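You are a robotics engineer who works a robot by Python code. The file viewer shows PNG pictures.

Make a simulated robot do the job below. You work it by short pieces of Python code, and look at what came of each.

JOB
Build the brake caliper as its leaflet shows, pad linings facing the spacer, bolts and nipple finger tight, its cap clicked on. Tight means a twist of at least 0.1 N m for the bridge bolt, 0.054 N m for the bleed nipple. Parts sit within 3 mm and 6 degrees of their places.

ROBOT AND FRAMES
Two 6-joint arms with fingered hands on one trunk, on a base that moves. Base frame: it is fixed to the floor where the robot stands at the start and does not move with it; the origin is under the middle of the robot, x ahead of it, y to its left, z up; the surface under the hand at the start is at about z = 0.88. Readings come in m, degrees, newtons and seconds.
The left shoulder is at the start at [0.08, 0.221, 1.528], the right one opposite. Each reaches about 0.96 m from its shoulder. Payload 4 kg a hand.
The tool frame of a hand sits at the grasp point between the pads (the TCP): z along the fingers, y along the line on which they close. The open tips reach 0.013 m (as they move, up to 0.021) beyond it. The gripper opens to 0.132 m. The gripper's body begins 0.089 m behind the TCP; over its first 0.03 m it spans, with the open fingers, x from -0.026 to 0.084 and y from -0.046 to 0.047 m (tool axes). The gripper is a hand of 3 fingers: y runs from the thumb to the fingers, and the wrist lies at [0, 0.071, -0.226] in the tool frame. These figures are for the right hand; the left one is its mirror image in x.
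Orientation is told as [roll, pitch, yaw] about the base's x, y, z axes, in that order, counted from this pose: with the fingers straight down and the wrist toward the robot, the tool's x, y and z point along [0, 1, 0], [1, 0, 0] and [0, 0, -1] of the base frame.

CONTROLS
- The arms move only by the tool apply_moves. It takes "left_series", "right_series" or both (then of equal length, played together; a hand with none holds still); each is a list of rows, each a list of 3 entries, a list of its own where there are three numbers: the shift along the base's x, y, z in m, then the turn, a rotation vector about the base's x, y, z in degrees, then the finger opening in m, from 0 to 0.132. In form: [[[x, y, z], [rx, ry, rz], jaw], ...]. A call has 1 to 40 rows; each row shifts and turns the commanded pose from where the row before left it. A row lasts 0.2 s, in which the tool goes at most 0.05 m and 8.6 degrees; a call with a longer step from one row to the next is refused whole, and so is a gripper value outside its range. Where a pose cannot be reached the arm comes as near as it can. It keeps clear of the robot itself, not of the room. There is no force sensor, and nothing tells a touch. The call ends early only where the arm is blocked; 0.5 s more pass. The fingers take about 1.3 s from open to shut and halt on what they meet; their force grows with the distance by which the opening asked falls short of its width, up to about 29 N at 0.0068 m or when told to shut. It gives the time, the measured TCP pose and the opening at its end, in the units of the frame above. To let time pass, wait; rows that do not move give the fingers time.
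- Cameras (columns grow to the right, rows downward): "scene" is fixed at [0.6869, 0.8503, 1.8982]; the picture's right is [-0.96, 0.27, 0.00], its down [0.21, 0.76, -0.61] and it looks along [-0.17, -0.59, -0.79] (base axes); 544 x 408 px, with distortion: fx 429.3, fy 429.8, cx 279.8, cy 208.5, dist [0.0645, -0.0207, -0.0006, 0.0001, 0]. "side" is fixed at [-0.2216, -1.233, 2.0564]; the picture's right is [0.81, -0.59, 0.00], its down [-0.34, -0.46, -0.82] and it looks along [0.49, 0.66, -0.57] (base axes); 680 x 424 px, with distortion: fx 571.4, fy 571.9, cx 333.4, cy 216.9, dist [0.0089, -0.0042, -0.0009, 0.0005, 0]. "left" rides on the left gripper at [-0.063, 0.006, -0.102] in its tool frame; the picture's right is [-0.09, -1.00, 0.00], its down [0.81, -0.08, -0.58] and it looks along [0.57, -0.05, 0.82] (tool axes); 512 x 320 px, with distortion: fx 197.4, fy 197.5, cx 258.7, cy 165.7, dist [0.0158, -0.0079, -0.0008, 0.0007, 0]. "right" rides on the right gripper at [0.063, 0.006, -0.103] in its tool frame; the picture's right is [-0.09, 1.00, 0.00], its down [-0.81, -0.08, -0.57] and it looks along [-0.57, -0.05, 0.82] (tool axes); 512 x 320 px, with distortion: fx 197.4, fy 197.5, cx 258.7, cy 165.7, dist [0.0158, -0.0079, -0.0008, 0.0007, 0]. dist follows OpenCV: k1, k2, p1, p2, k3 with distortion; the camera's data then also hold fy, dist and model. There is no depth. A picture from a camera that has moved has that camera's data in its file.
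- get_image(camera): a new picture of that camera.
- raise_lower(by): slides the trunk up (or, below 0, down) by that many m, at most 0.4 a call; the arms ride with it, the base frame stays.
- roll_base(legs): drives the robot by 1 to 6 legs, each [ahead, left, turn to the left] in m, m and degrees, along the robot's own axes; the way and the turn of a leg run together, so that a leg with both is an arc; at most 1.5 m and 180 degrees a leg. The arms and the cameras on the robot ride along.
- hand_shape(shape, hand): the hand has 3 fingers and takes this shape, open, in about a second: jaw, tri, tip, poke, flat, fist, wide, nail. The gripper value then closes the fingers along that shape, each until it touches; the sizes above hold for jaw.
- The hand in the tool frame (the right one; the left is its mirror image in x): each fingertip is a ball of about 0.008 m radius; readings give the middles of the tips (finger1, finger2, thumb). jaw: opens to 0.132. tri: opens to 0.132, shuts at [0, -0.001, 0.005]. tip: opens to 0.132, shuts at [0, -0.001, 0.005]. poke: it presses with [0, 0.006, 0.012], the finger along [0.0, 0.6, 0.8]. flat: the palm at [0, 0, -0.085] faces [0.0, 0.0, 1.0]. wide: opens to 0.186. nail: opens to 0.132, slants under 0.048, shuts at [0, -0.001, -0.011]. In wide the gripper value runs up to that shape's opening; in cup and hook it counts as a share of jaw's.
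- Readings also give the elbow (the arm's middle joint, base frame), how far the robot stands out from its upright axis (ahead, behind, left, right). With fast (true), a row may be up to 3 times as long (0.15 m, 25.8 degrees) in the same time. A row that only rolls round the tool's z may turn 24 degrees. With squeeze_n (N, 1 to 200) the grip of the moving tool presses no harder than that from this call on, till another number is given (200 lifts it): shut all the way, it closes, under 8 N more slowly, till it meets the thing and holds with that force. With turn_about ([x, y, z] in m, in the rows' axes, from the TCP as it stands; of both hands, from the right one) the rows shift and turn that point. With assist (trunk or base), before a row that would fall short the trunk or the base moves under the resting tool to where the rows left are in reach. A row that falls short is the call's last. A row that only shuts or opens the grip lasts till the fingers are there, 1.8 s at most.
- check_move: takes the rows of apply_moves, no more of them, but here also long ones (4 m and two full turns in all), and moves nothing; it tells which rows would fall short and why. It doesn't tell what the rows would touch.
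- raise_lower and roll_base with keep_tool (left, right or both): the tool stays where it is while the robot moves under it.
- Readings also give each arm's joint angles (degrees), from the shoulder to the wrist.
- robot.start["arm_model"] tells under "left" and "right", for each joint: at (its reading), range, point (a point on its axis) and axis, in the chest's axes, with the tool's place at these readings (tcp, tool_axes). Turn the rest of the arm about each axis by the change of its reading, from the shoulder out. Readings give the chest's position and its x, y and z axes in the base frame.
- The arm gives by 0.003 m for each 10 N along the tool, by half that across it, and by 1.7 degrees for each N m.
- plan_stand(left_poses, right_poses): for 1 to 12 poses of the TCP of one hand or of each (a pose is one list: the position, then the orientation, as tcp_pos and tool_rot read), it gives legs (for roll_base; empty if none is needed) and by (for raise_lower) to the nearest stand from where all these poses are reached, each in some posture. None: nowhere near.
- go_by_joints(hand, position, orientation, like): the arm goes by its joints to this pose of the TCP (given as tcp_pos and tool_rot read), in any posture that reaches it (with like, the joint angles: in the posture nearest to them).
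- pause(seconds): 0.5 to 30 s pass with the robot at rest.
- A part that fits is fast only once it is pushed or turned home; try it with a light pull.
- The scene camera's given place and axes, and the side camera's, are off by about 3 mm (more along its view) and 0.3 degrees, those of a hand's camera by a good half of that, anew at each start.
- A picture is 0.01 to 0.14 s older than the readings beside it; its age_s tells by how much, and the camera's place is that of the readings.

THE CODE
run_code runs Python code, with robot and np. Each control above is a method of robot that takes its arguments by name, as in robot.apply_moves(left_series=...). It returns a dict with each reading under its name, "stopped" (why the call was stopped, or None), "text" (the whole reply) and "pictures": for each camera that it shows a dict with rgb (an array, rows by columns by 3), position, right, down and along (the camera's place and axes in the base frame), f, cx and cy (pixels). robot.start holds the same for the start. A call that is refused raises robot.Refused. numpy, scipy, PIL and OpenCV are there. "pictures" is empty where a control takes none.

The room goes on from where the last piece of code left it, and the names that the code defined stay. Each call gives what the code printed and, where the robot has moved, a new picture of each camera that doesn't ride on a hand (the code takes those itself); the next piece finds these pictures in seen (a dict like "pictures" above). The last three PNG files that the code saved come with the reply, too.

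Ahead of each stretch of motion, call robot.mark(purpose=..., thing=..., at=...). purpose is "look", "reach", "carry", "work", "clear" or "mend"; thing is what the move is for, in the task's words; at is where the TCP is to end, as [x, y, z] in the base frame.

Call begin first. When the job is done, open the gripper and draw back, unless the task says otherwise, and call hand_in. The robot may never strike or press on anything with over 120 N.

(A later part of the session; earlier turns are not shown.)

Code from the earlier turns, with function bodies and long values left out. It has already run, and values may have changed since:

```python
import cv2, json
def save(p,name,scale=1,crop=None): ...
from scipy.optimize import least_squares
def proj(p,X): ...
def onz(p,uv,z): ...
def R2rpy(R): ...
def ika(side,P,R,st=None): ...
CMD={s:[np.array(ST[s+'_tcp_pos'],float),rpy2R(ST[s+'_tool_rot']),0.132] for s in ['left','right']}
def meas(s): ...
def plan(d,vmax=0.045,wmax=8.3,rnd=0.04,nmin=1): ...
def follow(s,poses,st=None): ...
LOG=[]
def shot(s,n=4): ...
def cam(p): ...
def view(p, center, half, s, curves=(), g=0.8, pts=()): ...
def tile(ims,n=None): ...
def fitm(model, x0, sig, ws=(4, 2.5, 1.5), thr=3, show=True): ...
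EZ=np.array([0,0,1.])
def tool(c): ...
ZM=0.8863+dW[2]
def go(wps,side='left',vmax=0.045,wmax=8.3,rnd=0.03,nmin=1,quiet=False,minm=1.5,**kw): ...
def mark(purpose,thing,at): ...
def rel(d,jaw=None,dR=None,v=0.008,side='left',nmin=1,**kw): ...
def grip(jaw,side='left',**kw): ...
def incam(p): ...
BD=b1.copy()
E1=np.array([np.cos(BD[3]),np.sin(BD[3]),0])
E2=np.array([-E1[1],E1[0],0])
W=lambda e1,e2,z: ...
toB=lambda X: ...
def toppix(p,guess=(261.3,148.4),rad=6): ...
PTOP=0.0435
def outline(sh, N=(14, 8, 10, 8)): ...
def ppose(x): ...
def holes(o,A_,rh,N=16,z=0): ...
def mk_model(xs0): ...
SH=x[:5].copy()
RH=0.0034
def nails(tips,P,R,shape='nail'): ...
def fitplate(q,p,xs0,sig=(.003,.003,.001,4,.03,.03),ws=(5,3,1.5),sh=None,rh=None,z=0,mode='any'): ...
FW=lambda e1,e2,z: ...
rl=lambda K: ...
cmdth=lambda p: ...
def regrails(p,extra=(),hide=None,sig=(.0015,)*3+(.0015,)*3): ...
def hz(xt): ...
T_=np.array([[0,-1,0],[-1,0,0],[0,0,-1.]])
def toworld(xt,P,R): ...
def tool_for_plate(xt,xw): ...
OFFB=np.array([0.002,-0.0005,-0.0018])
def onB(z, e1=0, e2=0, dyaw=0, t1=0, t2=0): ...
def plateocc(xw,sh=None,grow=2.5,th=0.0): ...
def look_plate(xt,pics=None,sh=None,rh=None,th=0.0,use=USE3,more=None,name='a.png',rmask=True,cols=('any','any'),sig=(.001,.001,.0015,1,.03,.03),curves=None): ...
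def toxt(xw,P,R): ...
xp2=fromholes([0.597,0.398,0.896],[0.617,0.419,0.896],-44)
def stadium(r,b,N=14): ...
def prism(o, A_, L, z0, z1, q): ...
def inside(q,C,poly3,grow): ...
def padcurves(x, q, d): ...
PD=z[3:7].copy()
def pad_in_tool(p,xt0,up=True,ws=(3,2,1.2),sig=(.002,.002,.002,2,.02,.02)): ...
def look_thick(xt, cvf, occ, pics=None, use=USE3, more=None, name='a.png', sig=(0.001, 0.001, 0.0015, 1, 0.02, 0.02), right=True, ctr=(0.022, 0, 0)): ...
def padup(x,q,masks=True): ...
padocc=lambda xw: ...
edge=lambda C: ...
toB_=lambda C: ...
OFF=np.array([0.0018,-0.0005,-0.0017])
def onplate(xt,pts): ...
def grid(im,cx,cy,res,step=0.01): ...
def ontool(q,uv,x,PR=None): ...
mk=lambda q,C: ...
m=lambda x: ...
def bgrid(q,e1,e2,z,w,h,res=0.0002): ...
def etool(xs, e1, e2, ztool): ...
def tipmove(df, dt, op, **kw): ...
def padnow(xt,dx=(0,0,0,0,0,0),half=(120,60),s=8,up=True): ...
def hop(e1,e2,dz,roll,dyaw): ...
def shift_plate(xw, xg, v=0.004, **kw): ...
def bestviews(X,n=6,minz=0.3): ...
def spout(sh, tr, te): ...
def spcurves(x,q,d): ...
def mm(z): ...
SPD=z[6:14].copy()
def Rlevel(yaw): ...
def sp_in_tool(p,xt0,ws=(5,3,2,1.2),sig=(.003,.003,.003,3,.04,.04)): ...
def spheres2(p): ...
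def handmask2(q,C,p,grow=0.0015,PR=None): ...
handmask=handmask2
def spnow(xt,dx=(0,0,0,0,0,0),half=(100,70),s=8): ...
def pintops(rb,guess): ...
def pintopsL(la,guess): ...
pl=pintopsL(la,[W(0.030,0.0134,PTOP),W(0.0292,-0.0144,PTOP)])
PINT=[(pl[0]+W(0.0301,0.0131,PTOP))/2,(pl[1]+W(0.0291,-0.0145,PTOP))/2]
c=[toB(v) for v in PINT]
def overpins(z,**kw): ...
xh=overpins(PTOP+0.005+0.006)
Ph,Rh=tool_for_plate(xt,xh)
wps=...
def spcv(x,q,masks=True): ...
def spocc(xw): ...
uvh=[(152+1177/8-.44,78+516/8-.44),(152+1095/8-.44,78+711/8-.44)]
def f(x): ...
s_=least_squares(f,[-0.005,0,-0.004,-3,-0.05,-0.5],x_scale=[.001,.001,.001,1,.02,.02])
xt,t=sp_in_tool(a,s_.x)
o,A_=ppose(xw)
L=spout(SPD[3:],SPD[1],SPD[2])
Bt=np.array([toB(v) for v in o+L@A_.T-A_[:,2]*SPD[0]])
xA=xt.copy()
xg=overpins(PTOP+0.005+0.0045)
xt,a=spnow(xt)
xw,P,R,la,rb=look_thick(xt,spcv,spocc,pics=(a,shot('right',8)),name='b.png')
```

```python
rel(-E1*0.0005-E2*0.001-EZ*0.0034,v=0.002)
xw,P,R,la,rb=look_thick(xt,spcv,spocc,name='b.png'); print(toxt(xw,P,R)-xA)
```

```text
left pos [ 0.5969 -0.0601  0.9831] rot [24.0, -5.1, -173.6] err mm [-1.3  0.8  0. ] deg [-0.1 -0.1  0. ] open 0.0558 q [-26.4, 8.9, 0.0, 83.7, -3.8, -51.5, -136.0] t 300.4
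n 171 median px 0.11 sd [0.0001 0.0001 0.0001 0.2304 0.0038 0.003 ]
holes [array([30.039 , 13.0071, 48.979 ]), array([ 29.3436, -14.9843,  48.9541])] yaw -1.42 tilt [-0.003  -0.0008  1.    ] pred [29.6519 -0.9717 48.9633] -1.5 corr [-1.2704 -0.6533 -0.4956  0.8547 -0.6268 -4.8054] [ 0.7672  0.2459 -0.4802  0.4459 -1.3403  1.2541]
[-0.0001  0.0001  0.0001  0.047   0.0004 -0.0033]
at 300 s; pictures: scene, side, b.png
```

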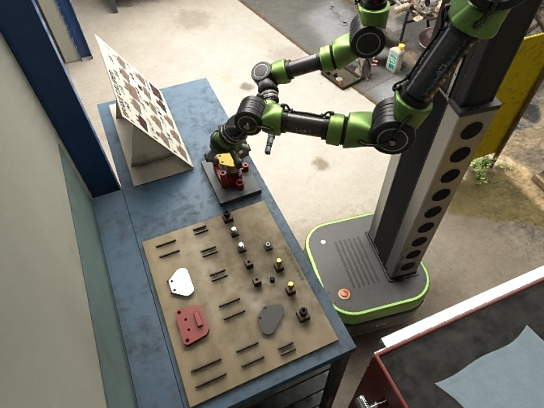

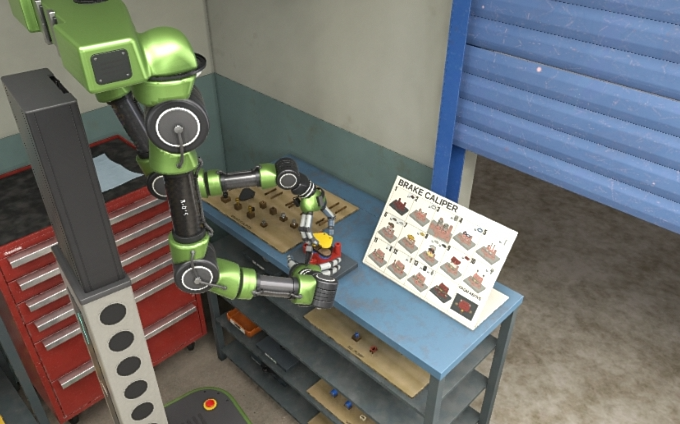

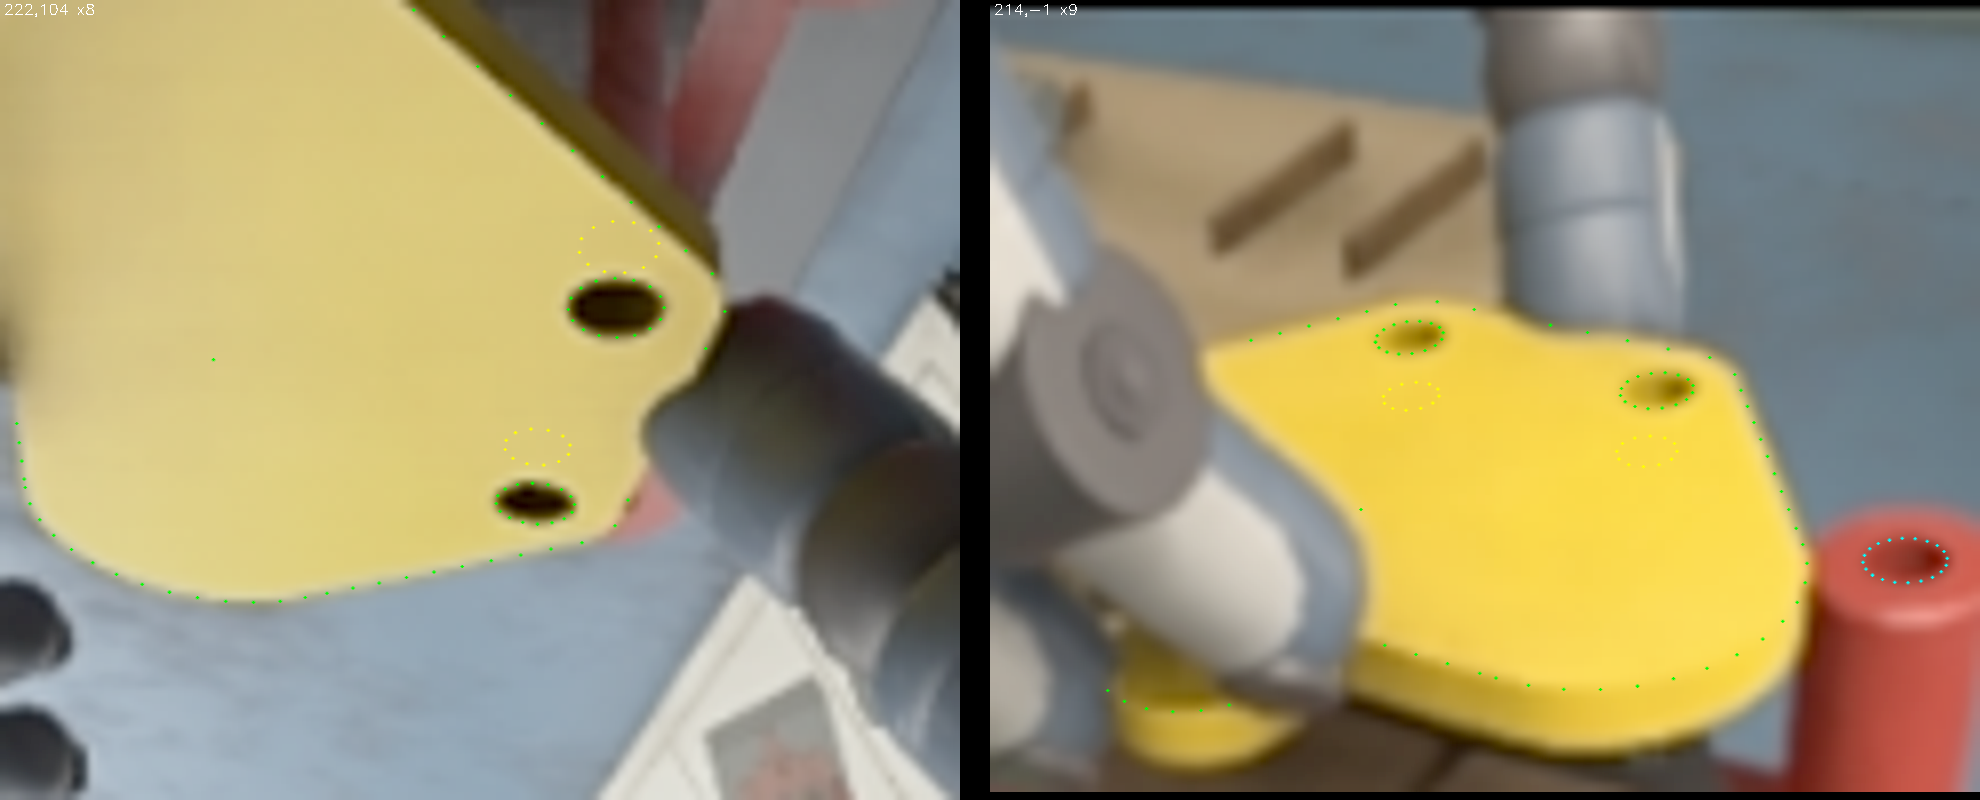

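```python
P0,R0_,j=CMD['left']
go([(P0+E2*0.0005-EZ*0.0005,R0_,j,0.002),(P0+E2*0.0005-EZ*0.0075,R0_,j,0.0025)],rnd=0.0003,minm=0)
xw,P,R,la,rb=look_thick(xt,spcv,spocc,name='b.png'); print(toxt(xw,P,R)-xA)
```

```text
left pos [ 0.5991 -0.0603  0.9766] rot [24.0, -5.1, -173.6] err mm [0.9 0.1 1. ] deg [-0.1 -0.1  0. ] open 0.0558 q [-26.4, 9.0, 0.0, 82.4, -3.9, -50.4, -136.0] t 301.6
n 156 median px 0.16 sd [0.0001 0.0002 0.0001 0.3125 0.0049 0.0032]
holes [array([30.2357, 13.1824, 42.4784]), array([ 29.629 , -14.811 ,  42.5207])] yaw -1.24 tilt [-0.0058  0.0016  1.    ] pred [29.8742 -0.7298 42.6726] -1.54 corr [-0.1748 -1.2823 -0.9319 -1.2061 -0.7513 -1.1818] [ 0.774   0.1355 -0.4702 -0.0716 -1.108   1.2466]
[-0.     -0.     -0.0001  0.2647  0.0011 -0.0025]
at 302 s; pictures: scene, side, b.png
```

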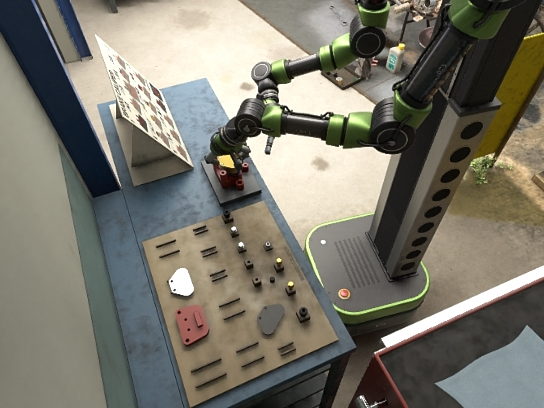

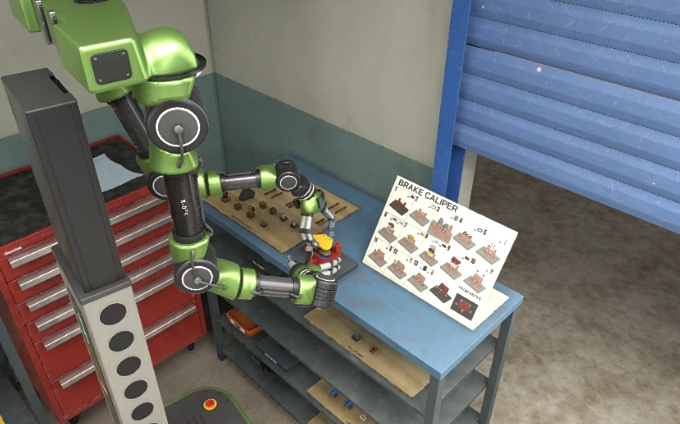

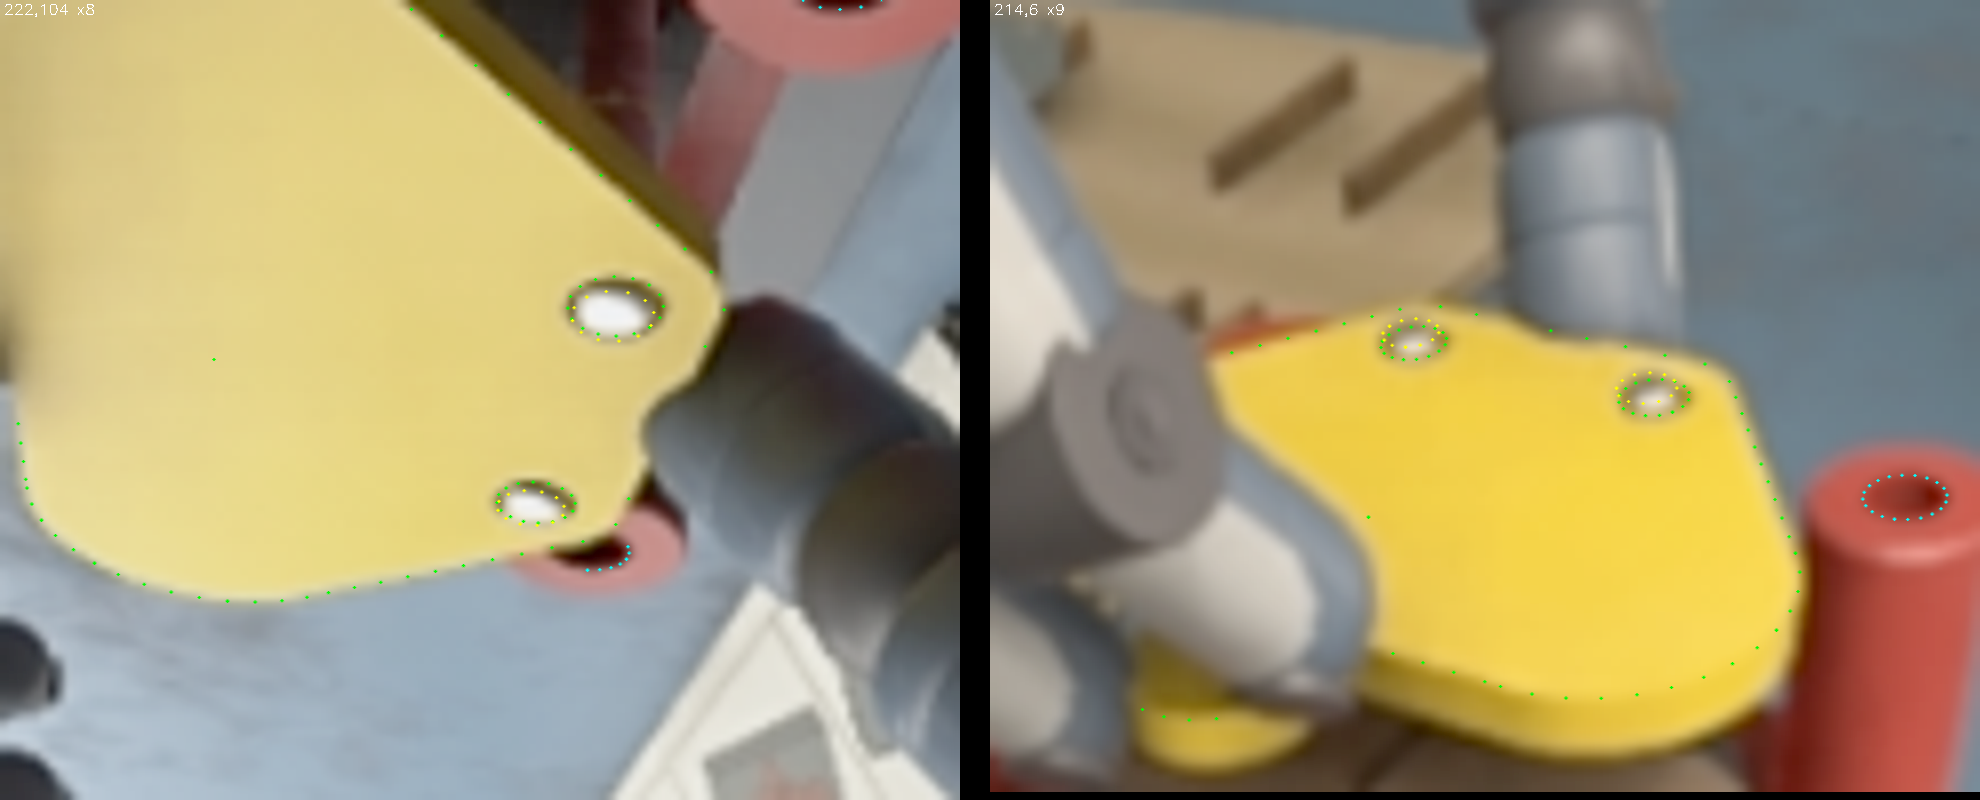

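```python
shift_plate(xw,onB(0.024,e1=0.0002,e2=-0.0002,dyaw=-0.3),v=0.007)
xw,P,R,la,rb=look_thick(xt,spcv,spocc,name='b.png',ctr=(0.01,0,0)); print(toxt(xw,P,R)-xA)
save(view(rb,W(0.0,0,0.02),(70,50),11,g=0.8),'c.png')
```

```text
left pos [ 0.5963 -0.0602  0.9585] rot [23.8, -5.4, -172.6] err mm [-1.1  0.   1.3] deg [ 0.  -0.1  0. ] open 0.0557 q [-26.5, 9.3, 0.0, 79.0, -4.8, -47.9, -134.4] t 302.8
n 152 median px 0.11 sd [0.0001 0.0001 0.0001 0.2775 0.0051 0.0033]
holes [array([29.2643, 14.0033, 24.1527]), array([ 28.9415, -13.9948,  24.0714])] yaw -0.66 tilt [ 0.0007 -0.0029  1.    ] pred [29.0653 -0.0549 24.0148] -0.69 corr [-0.9462 -1.1958 -0.3586 -3.169  -1.1085 -1.4189] [ 0.7903  0.232  -0.5347  0.6518 -1.14    1.0296]
[-0.0001  0.0002  0.0002 -0.0072 -0.0003 -0.0056]
at 303 s; pictures: scene, side, b.png, c.png
```

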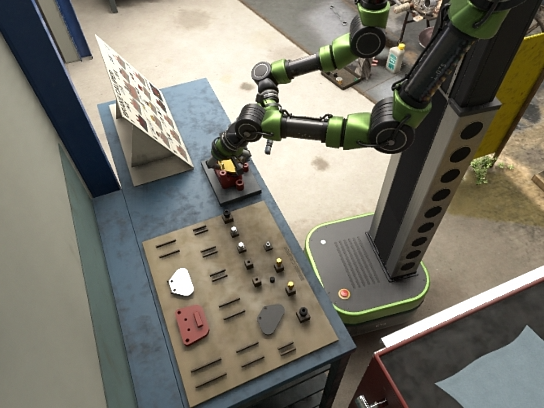

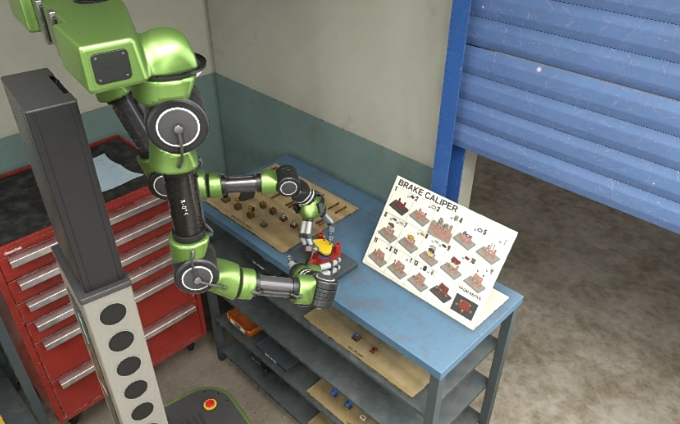

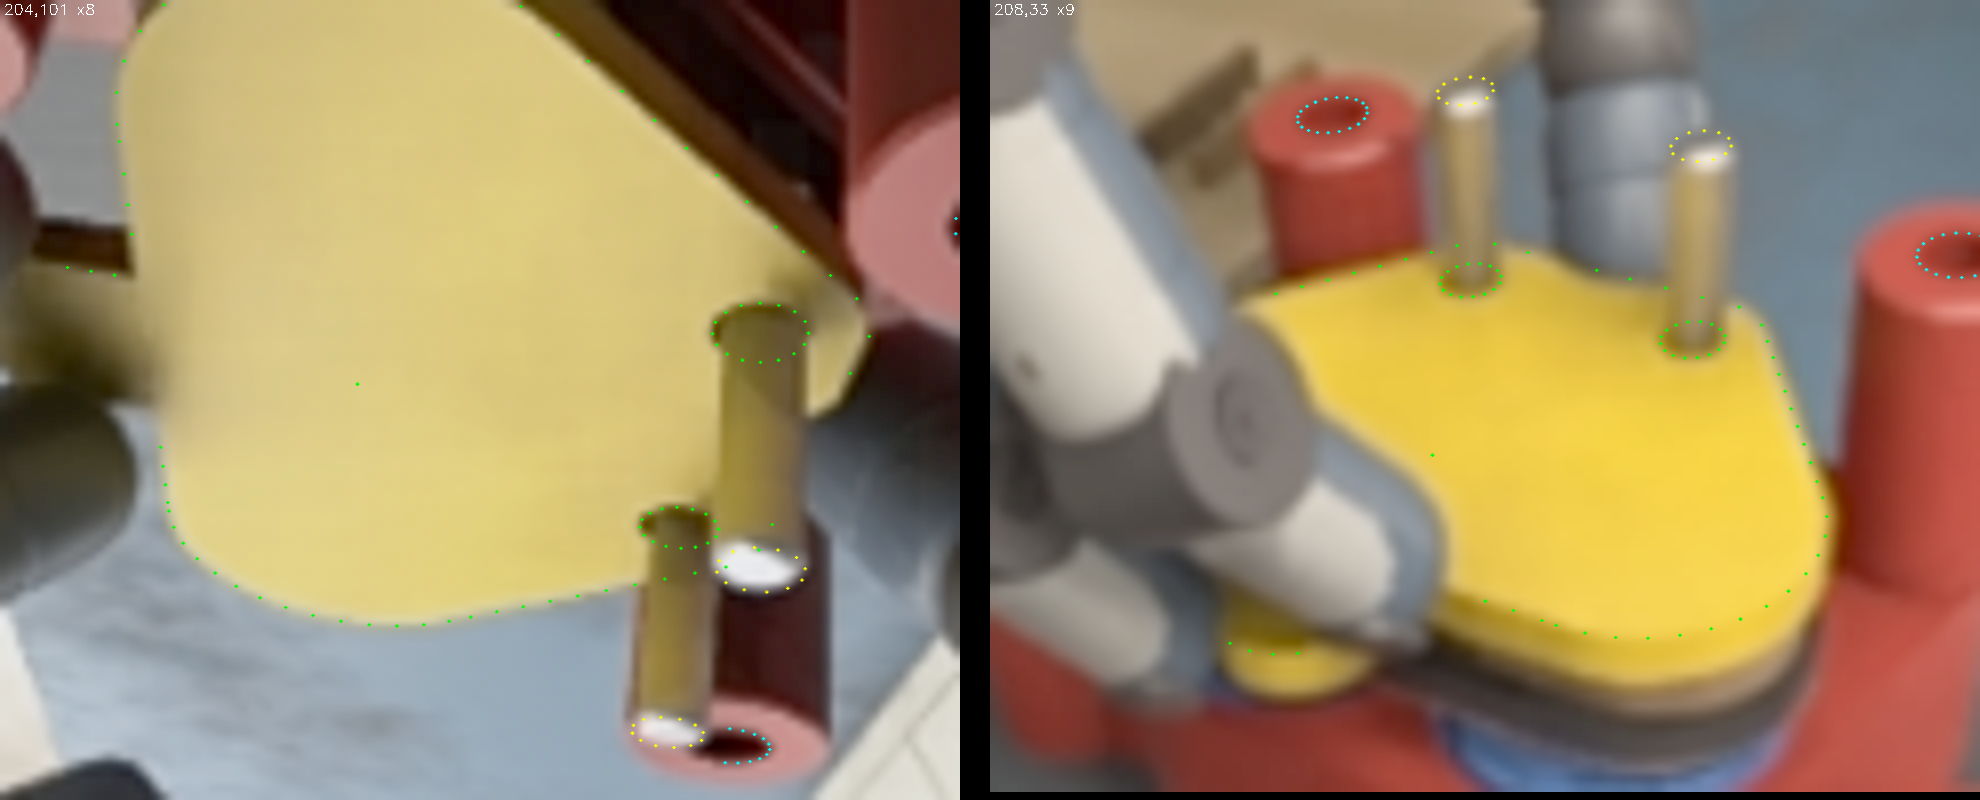

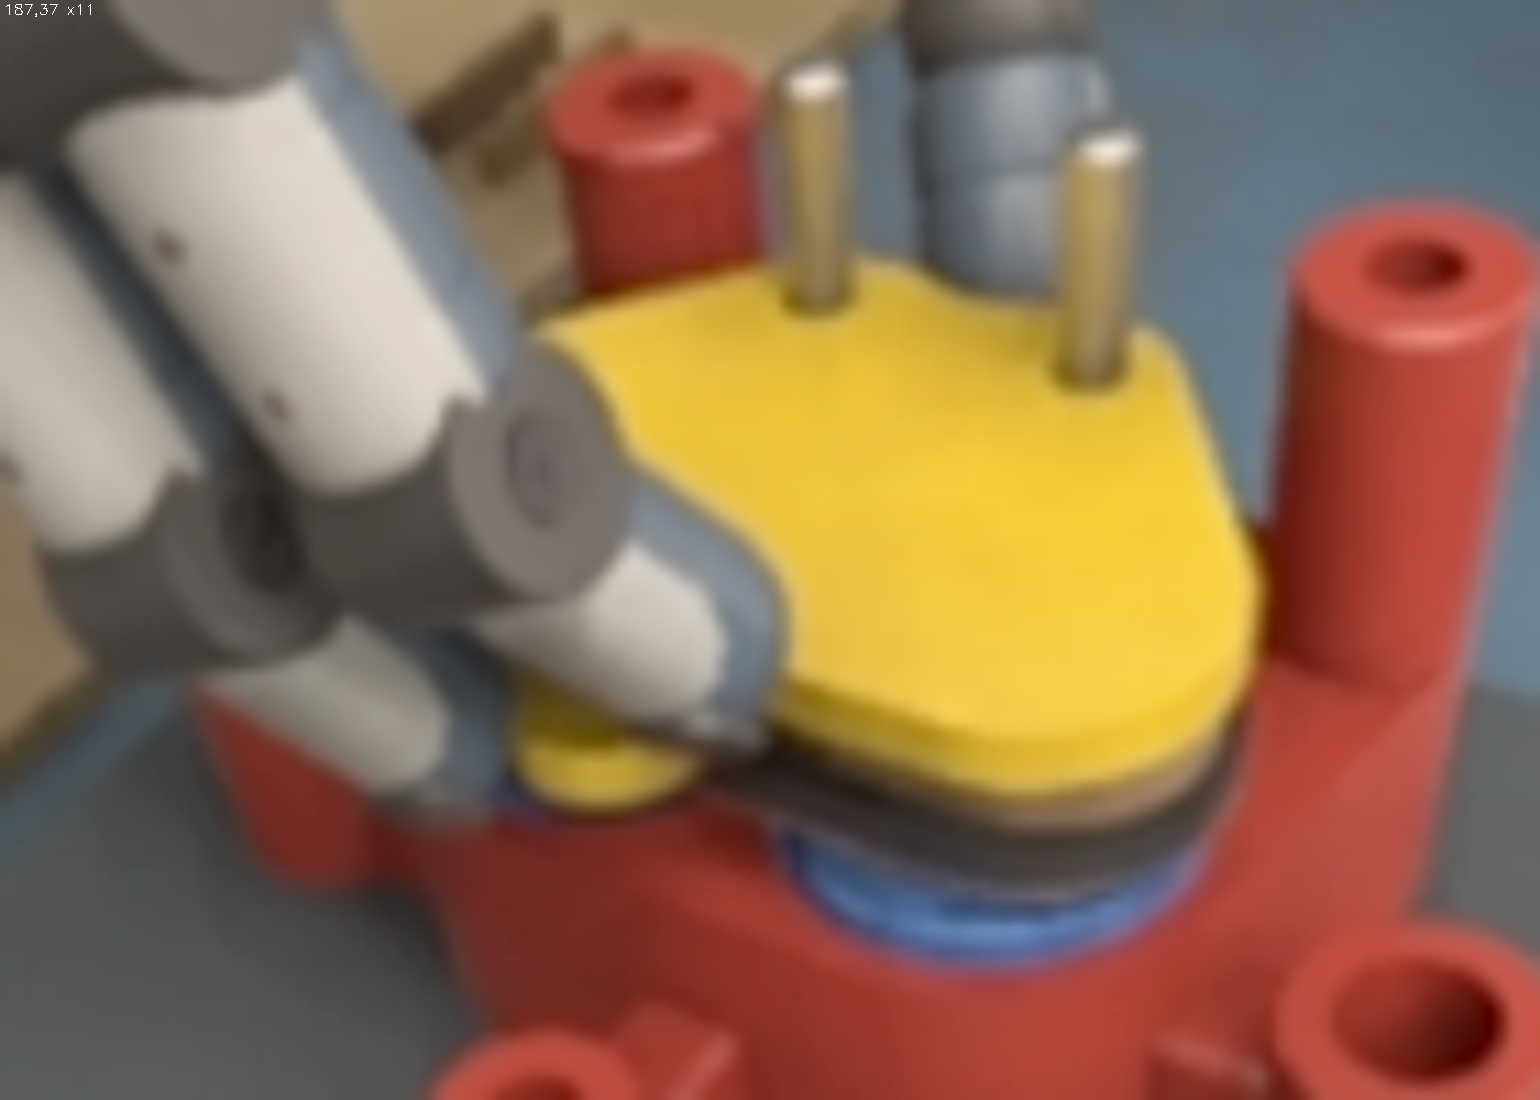

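```python
rel(-EZ*0.0014)
mark('clear','spacer',P+EZ*0.05)
grip(0.08)
xw,P,R,la,rb=look_thick(xt,spcv,spocc,name='b.png',ctr=(0.01,0,0),sig=(.002,.002,.002,2,.03,.03)); XSP=xw.copy()
pl=pintopsL(la,PINT); print(pintops(rb,PINT))
print(xp2)
Xs=np.array([0.585,0.43,0.896]); bv=bestviews(Xs,14); print(bv)
ims=[]
for d,i,uv in bv[:12]:
    im=view(cam(LOG[i]),Xs,(78,58),3,g=0.7); cv2.putText(im,str(i),(5,40),0,.7,(255,255,255),2); ims.append(im)
save(tile(ims,4),'a.png')
```

```text
left pos [ 0.5966 -0.0608  0.9576] rot [23.8, -5.4, -172.6] err mm [-0.8 -0.6  1.8] deg [ 0.  -0.1  0. ] open 0.0557 q [-26.5, 9.3, 0.0, 78.8, -4.9, -47.6, -134.3] t 303.4
opening 0.079 [[-0.0123, 0.0491, 0.0043], [0.0119, 0.0484, 0.0051], [-0.0002, -0.0496, 0.0044]] [0.5964, -0.0608, 0.9574] t 304.6
n 175 median px 0.14 sd [0.0001 0.0001 0.0001 0.2849 0.0044 0.0032]
holes [array([28.7454, 14.0509, 22.0925]), array([ 28.7443, -13.9491,  22.1123])] yaw -0.0 tilt [-0.0023  0.0007  1.    ] pred [28.3065  0.2301 22.0456] -0.7 corr [-0.1822 -1.1252  0.4749 -2.7143 -0.4532 -1.4521] [ 0.6629  0.3066 -0.5257  0.5119 -0.7062  0.9776]
[298.0575 174.6611  28.2852] [29.0251 13.936  43.5   ]
[287.0745 194.672   10.0969] [ 28.5385 -13.5451  43.5   ]
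[array([27.6401, 11.8033, 43.1   ]), array([ 27.4981, -15.4841,  43.1   ])]
[  0.5861   0.4286   0.896  -44.       0.       0.    ]
[(np.float64(0.1944313151422185), 61, array([200., 208.])), (np.float64(0.2097195988211569), 59, array([203., 196.])), (np.float64(0.21567835030436056), 49, array([212., 232.])), (np.float64(0.22716574841286435), 48, array([214., 215.])), (np.float64(0.23867439061782186), 50, array([218., 203.])), (np.float64(0.24439581358251883), 46, array([220., 196.])), (np.float64(0.6353788561069393), 94, array([82., 23.])), (np.float64(0.6354017938086323), 99, array([82., 23.])), (np.float64(0.63543379504903), 81, array([83., 22.])), (np.float64(0.6356909120815852), 71, array([83., 22.])), (np.float64(0.6357470018871808), 75, array([82., 22.])), (np.float64(0.6357470256564962), 77, array([82., 22.])), (np.float64(0.6357699165372103), 79, array([82., 22.])), (np.float64(0.6357988418786091), 47, array([83., 23.]))]
at 305 s; pictures: scene, side, b.png, a.png
```

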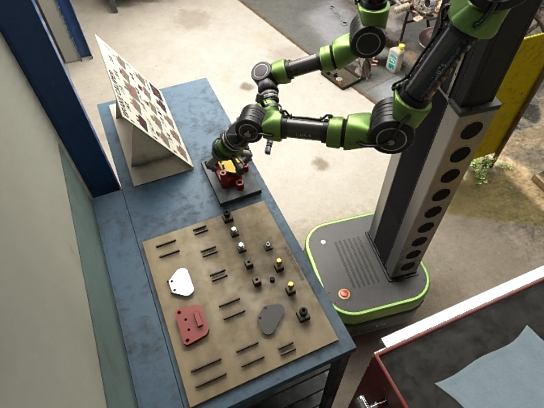

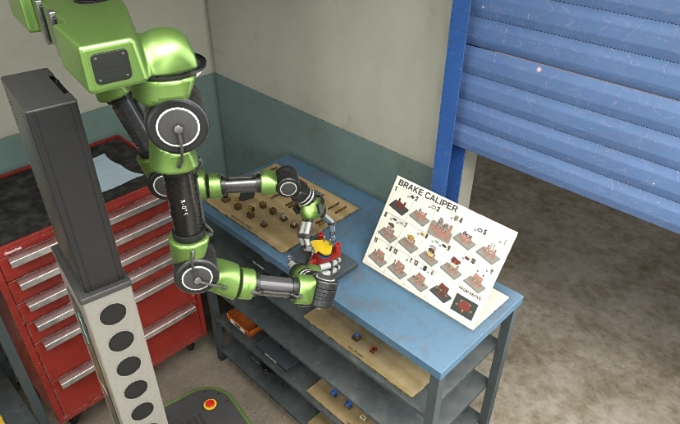

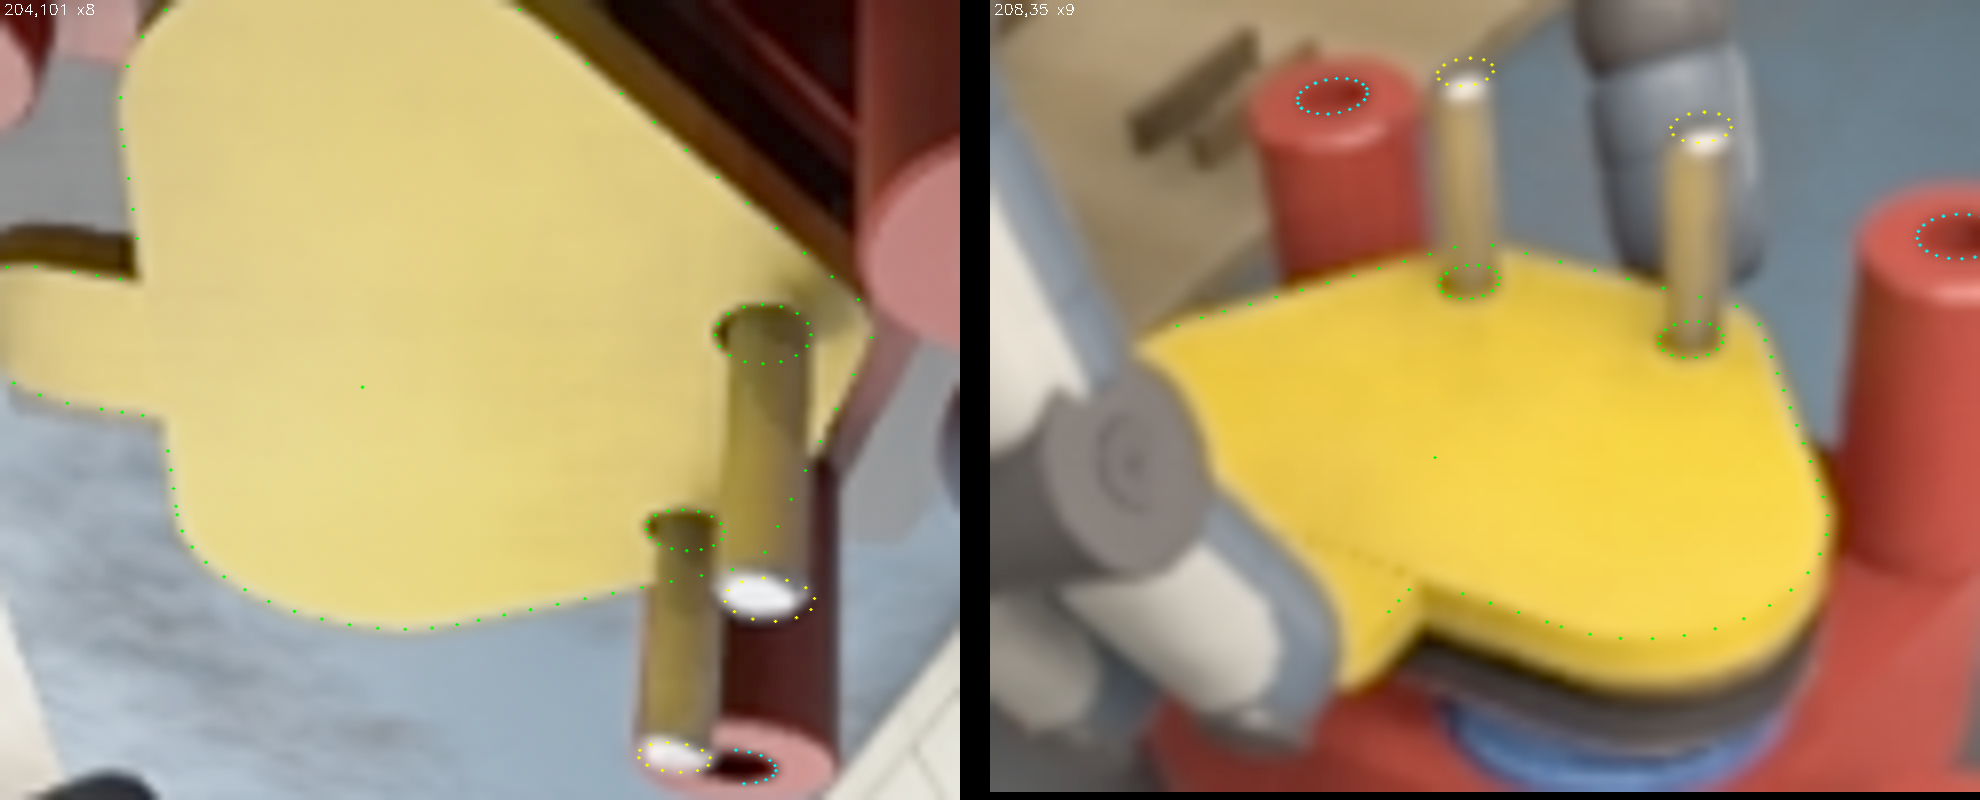

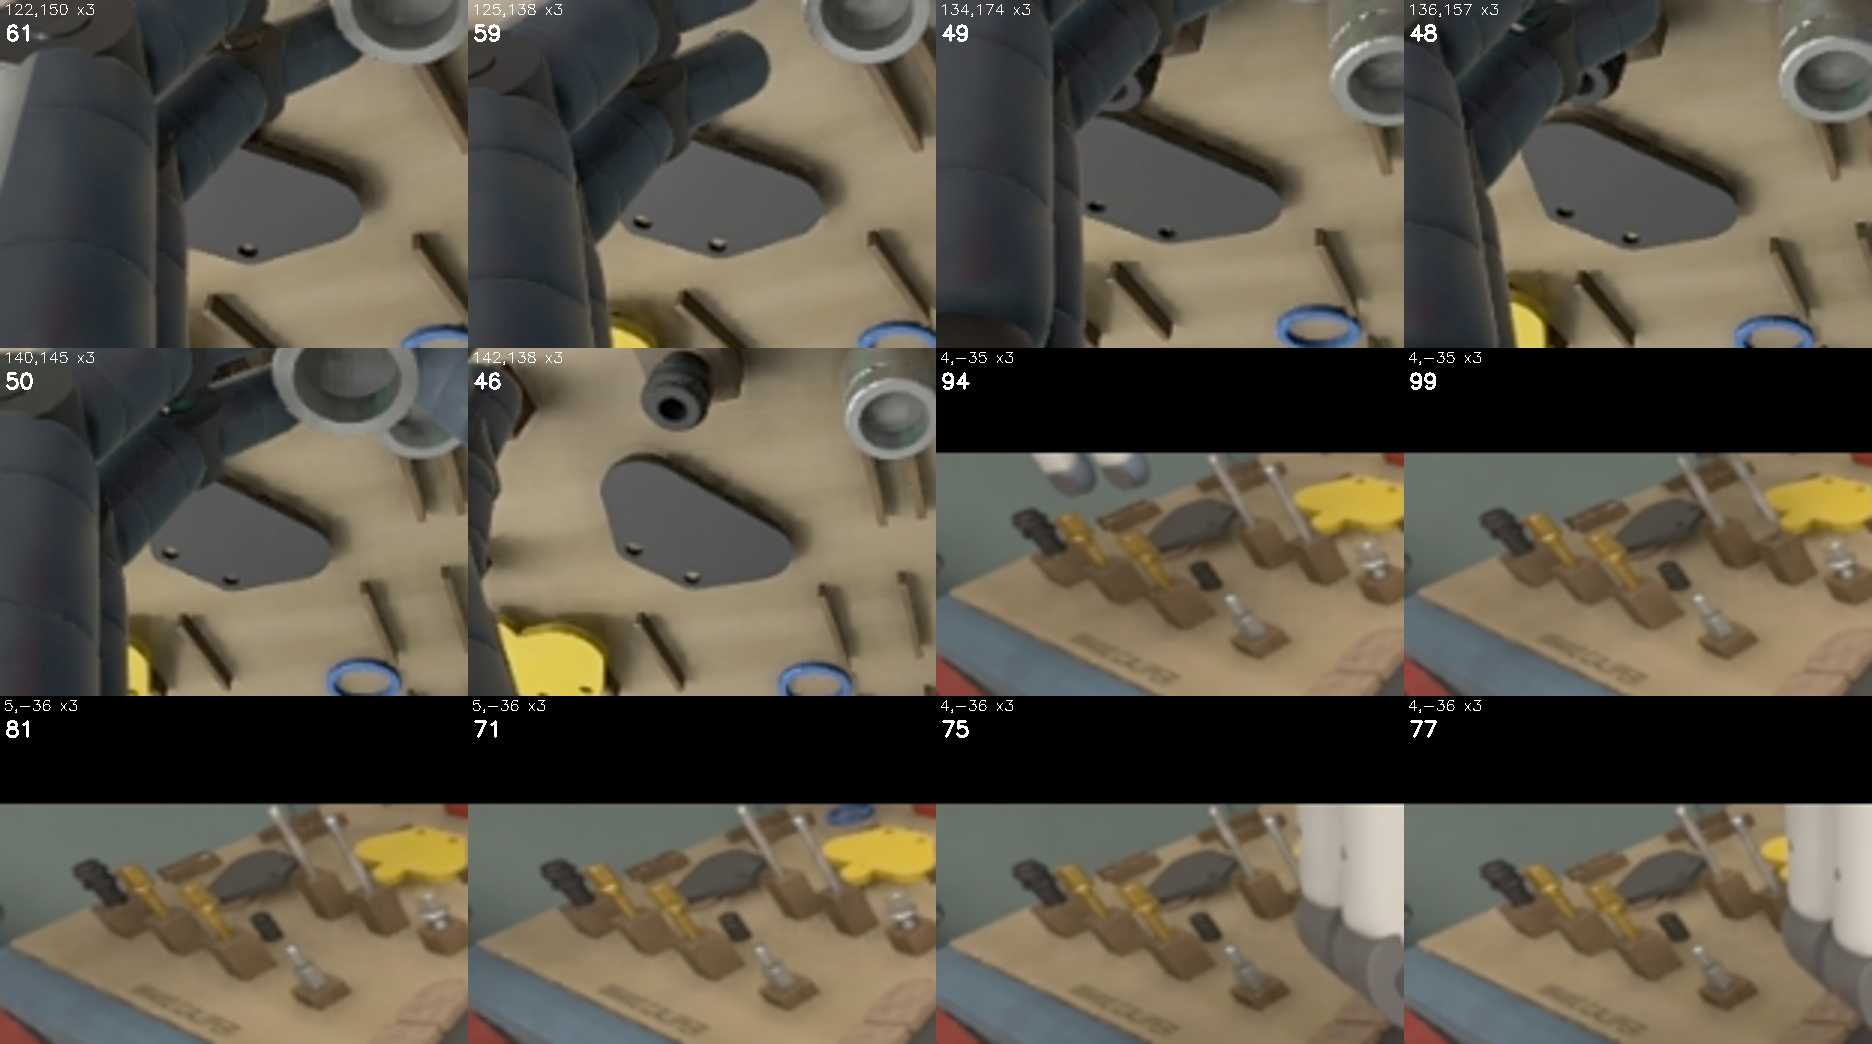

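```python
PINT=[W(0.0289,0.0137,PTOP),W(0.0286,-0.0140,PTOP)]
def padtop(x,q):
    o,A_=ppose(x); L=outline(SH); S,near=prism(o,A_,L,-PD[0],0,q); return [o+L@A_.T,*holes(o,A_,RH)],near
IS=[46,48,59,61]; qs=[cam(LOG[i]) for i in IS]; MK={}
def mm(z):
    o=[]
    for k,(q,i) in enumerate(zip(qs,IS)):
        x=z[:6].copy(); x[:3]+=z[6+3*k:9+3*k]; Cs,near=padtop(x,q)
        if i not in MK: MK[i]=[handmask(q,C,LOG[i],grow=0.004) for C in Cs]; MK[i][0]&=~near
        o+=[(q,C,'any',True,m_) for C,m_ in zip(Cs,MK[i])]
    return o
z,E=fitm(mm,np.r_[xp2,np.zeros(12)],np.r_[.003,.003,.0005,3,.003,.003,[.001]*12],ws=(5,3,2,1.2),show=False); print(z); xp2=z[:6].copy(); xp2[2]=ZM+0.0085; xp2[4:]=0; M=mm(z)
save(tile([view(q,xp2[:3],(55,42),8,[np.vstack([k[1][k[4]] for k in M if k[0] is q])],g=0.7) for q in qs],2),'a.png')
Pg,Rg=etool(xp2,0,0.002,0.0060); print(Pg,R2rpy(Rg))
P,R,j=CMD['left']
wps=[(P+EZ*0.045,R,0.085,0.025),(np.array([0.59,0.15,1.0]),Rlevel(-150),0.088),(Pg+OFF+EZ*0.055,Rg,0.088),(Pg+OFF+EZ*0.016,Rg,0.088,0.015)]
pp=plan({'left':wps}); w,Q=follow('left',pp['left']); print(w,Q[-1].round(1),len(Q))
xt_=toxt(xp2,Pg,Rg)
for z_ in (0.060,0.052,0.0306):
    Ph,Rh=tool_for_plate(xt_,onB(z_)); print(z_,[s[1].round(1) for s in ika('left',Ph+OFFB,Rh) if s[1][3]>12])
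```

```text
[  0.5889   0.428    0.896  -43.5508   0.       0.0003  -0.0018   0.0001  -0.0005   0.0008  -0.0006   0.001   -0.0001   0.0004  -0.0005   0.0002  -0.0001
   0.0004]
[0.5903 0.4295 0.9019] [   0.        0.     -133.5508]
24.23173980694355 [  21.5    9.9    0.    72.7  -21.5  -47.6 -145.4] 18
0.06 [array([ -37.1,   34.8,    0. ,   48.2,  -28.8, -111.2,  -48.3]), array([-37.1,  34.8,   0. ,  48.2, 151.3, 111.2, 131.7])]
0.052 [array([ -37.1,   35.3,    0. ,   45.9,  -28.4, -109.6,  -47.4]), array([-37.1,  35.3,   0. ,  45.9, 151.6, 109.7, 132.6])]
0.0306 [array([ -37.1,   37.3,    0. ,   38.7,  -27.7, -105. ,  -44.8]), array([-37.1,  37.3,   0. ,  38.7, 152.3, 105. , 135.2])]
at 305 s; pictures: a.png
```

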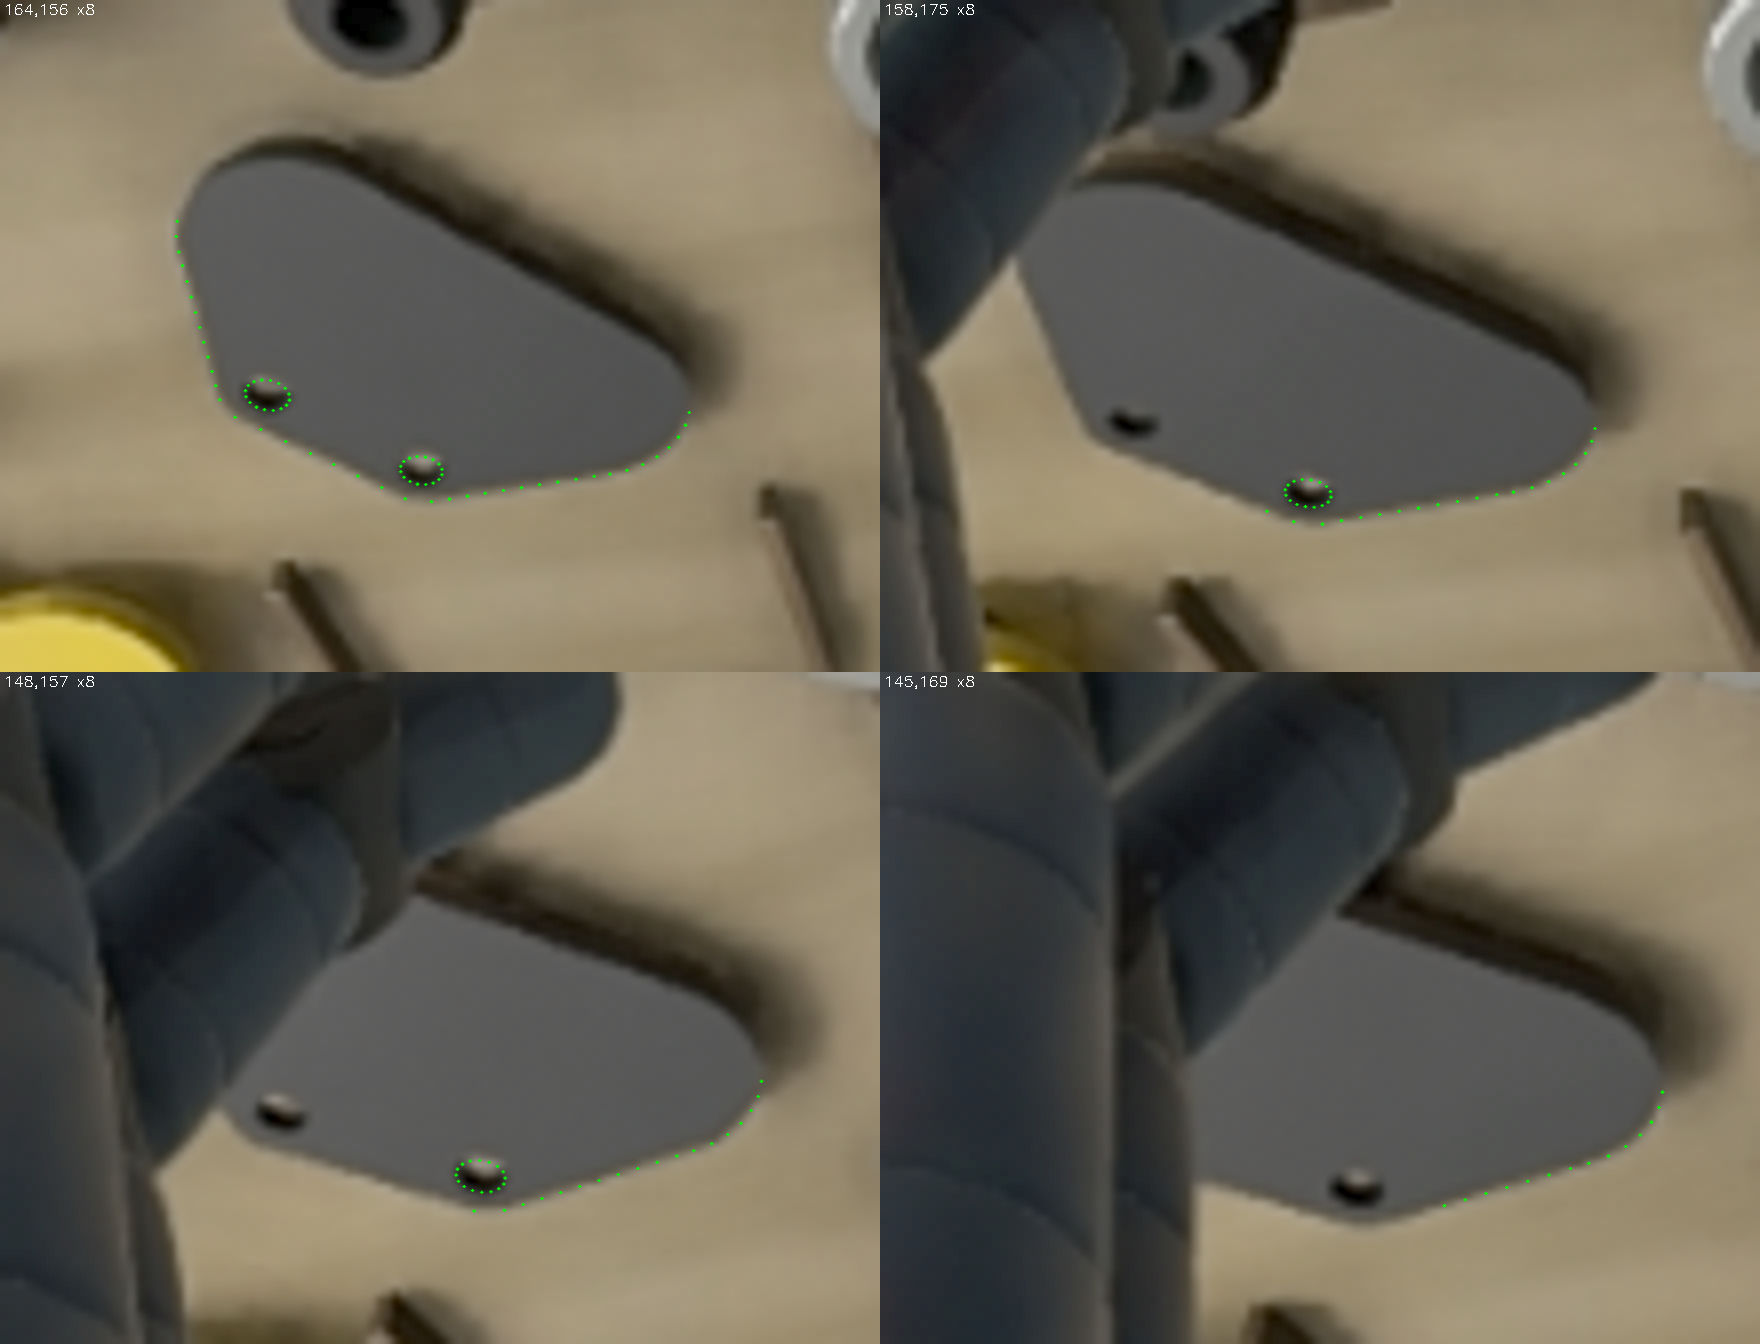

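```python
mark('reach','second brake pad',Pg)
go(wps)
def pd_in_tool(p,xt0,ws=(5,3,2,1.2),sig=(.003,.003,.003,3,.02,.02),top=True):
    t=incam(p); PR=(np.zeros(3),np.eye(3)); tq=dict(position=T_@t['position'])
    cv=lambda x:[C@T_.T for C in padtop(x,tq)[0]]
    mk=[handmask(t,C,p,PR=PR) for C in cv(xt0)]
    if not top: mk[0]&=~padtop(xt0,tq)[1]
    m=lambda x:[(t,C,'any',True,k) for C,k in zip(cv(x),mk)]
    x,E=fitm(m,xt0,sig,ws=ws); t['feat']=np.vstack([k[1][k[4]] for k in m(x)]); return x,t
def pdnow(xt,dx=(0,0,0,0,0,0),half=(120,60),s=8,**kw):
    a=shot('left',8); xt,t=pd_in_tool(a,xt+np.array(dx),**kw); print(xt,onplate(xt,a['tips']),a['tips'])
    save(view(t,T_@xt[:3],half,s,[t['feat']],g=0.6),'a.png'); return xt,a
P,R=meas('left'); xt,a=pdnow(toxt(xp2,P,R),top=False); print(toxt(xp2,P,R)); P,R=tool(cam(a)); print(toworld(xt,P,R))
```

```text
left pos [0.5907 0.4292 0.9183] rot [0.2, -0.4, -133.4] err mm [-1.4  0.2  2.1] deg [-0.4  0.1  0.2] open 0.0865 q [21.6, 8.8, 0.0, 75.1, -20.8, -48.8, -146.1] t 309.4
n 71 median px 0.08 sd [0.0004 0.0005 0.0005 0.8887 0.0225 0.0175]
[ -0.0014   0.0001  -0.0214 -90.2143  -0.0021  -0.0043] [array([-12.1, -51.5,  16.3]), array([ 11.7, -50.1,  16. ]), array([ 0.3, 54.1, 17.3])] [[-0.0123, 0.0529, 0.0051], [0.0115, 0.0516, 0.0055], [0.0005, -0.0527, 0.004]]
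[ -0.0019   0.0006  -0.0225 -90.1508  -0.007   -0.0035]
[  0.5889   0.4294   0.8968 -43.6723   0.0036   0.0013]
at 309 s; pictures: scene, side, a.png
```

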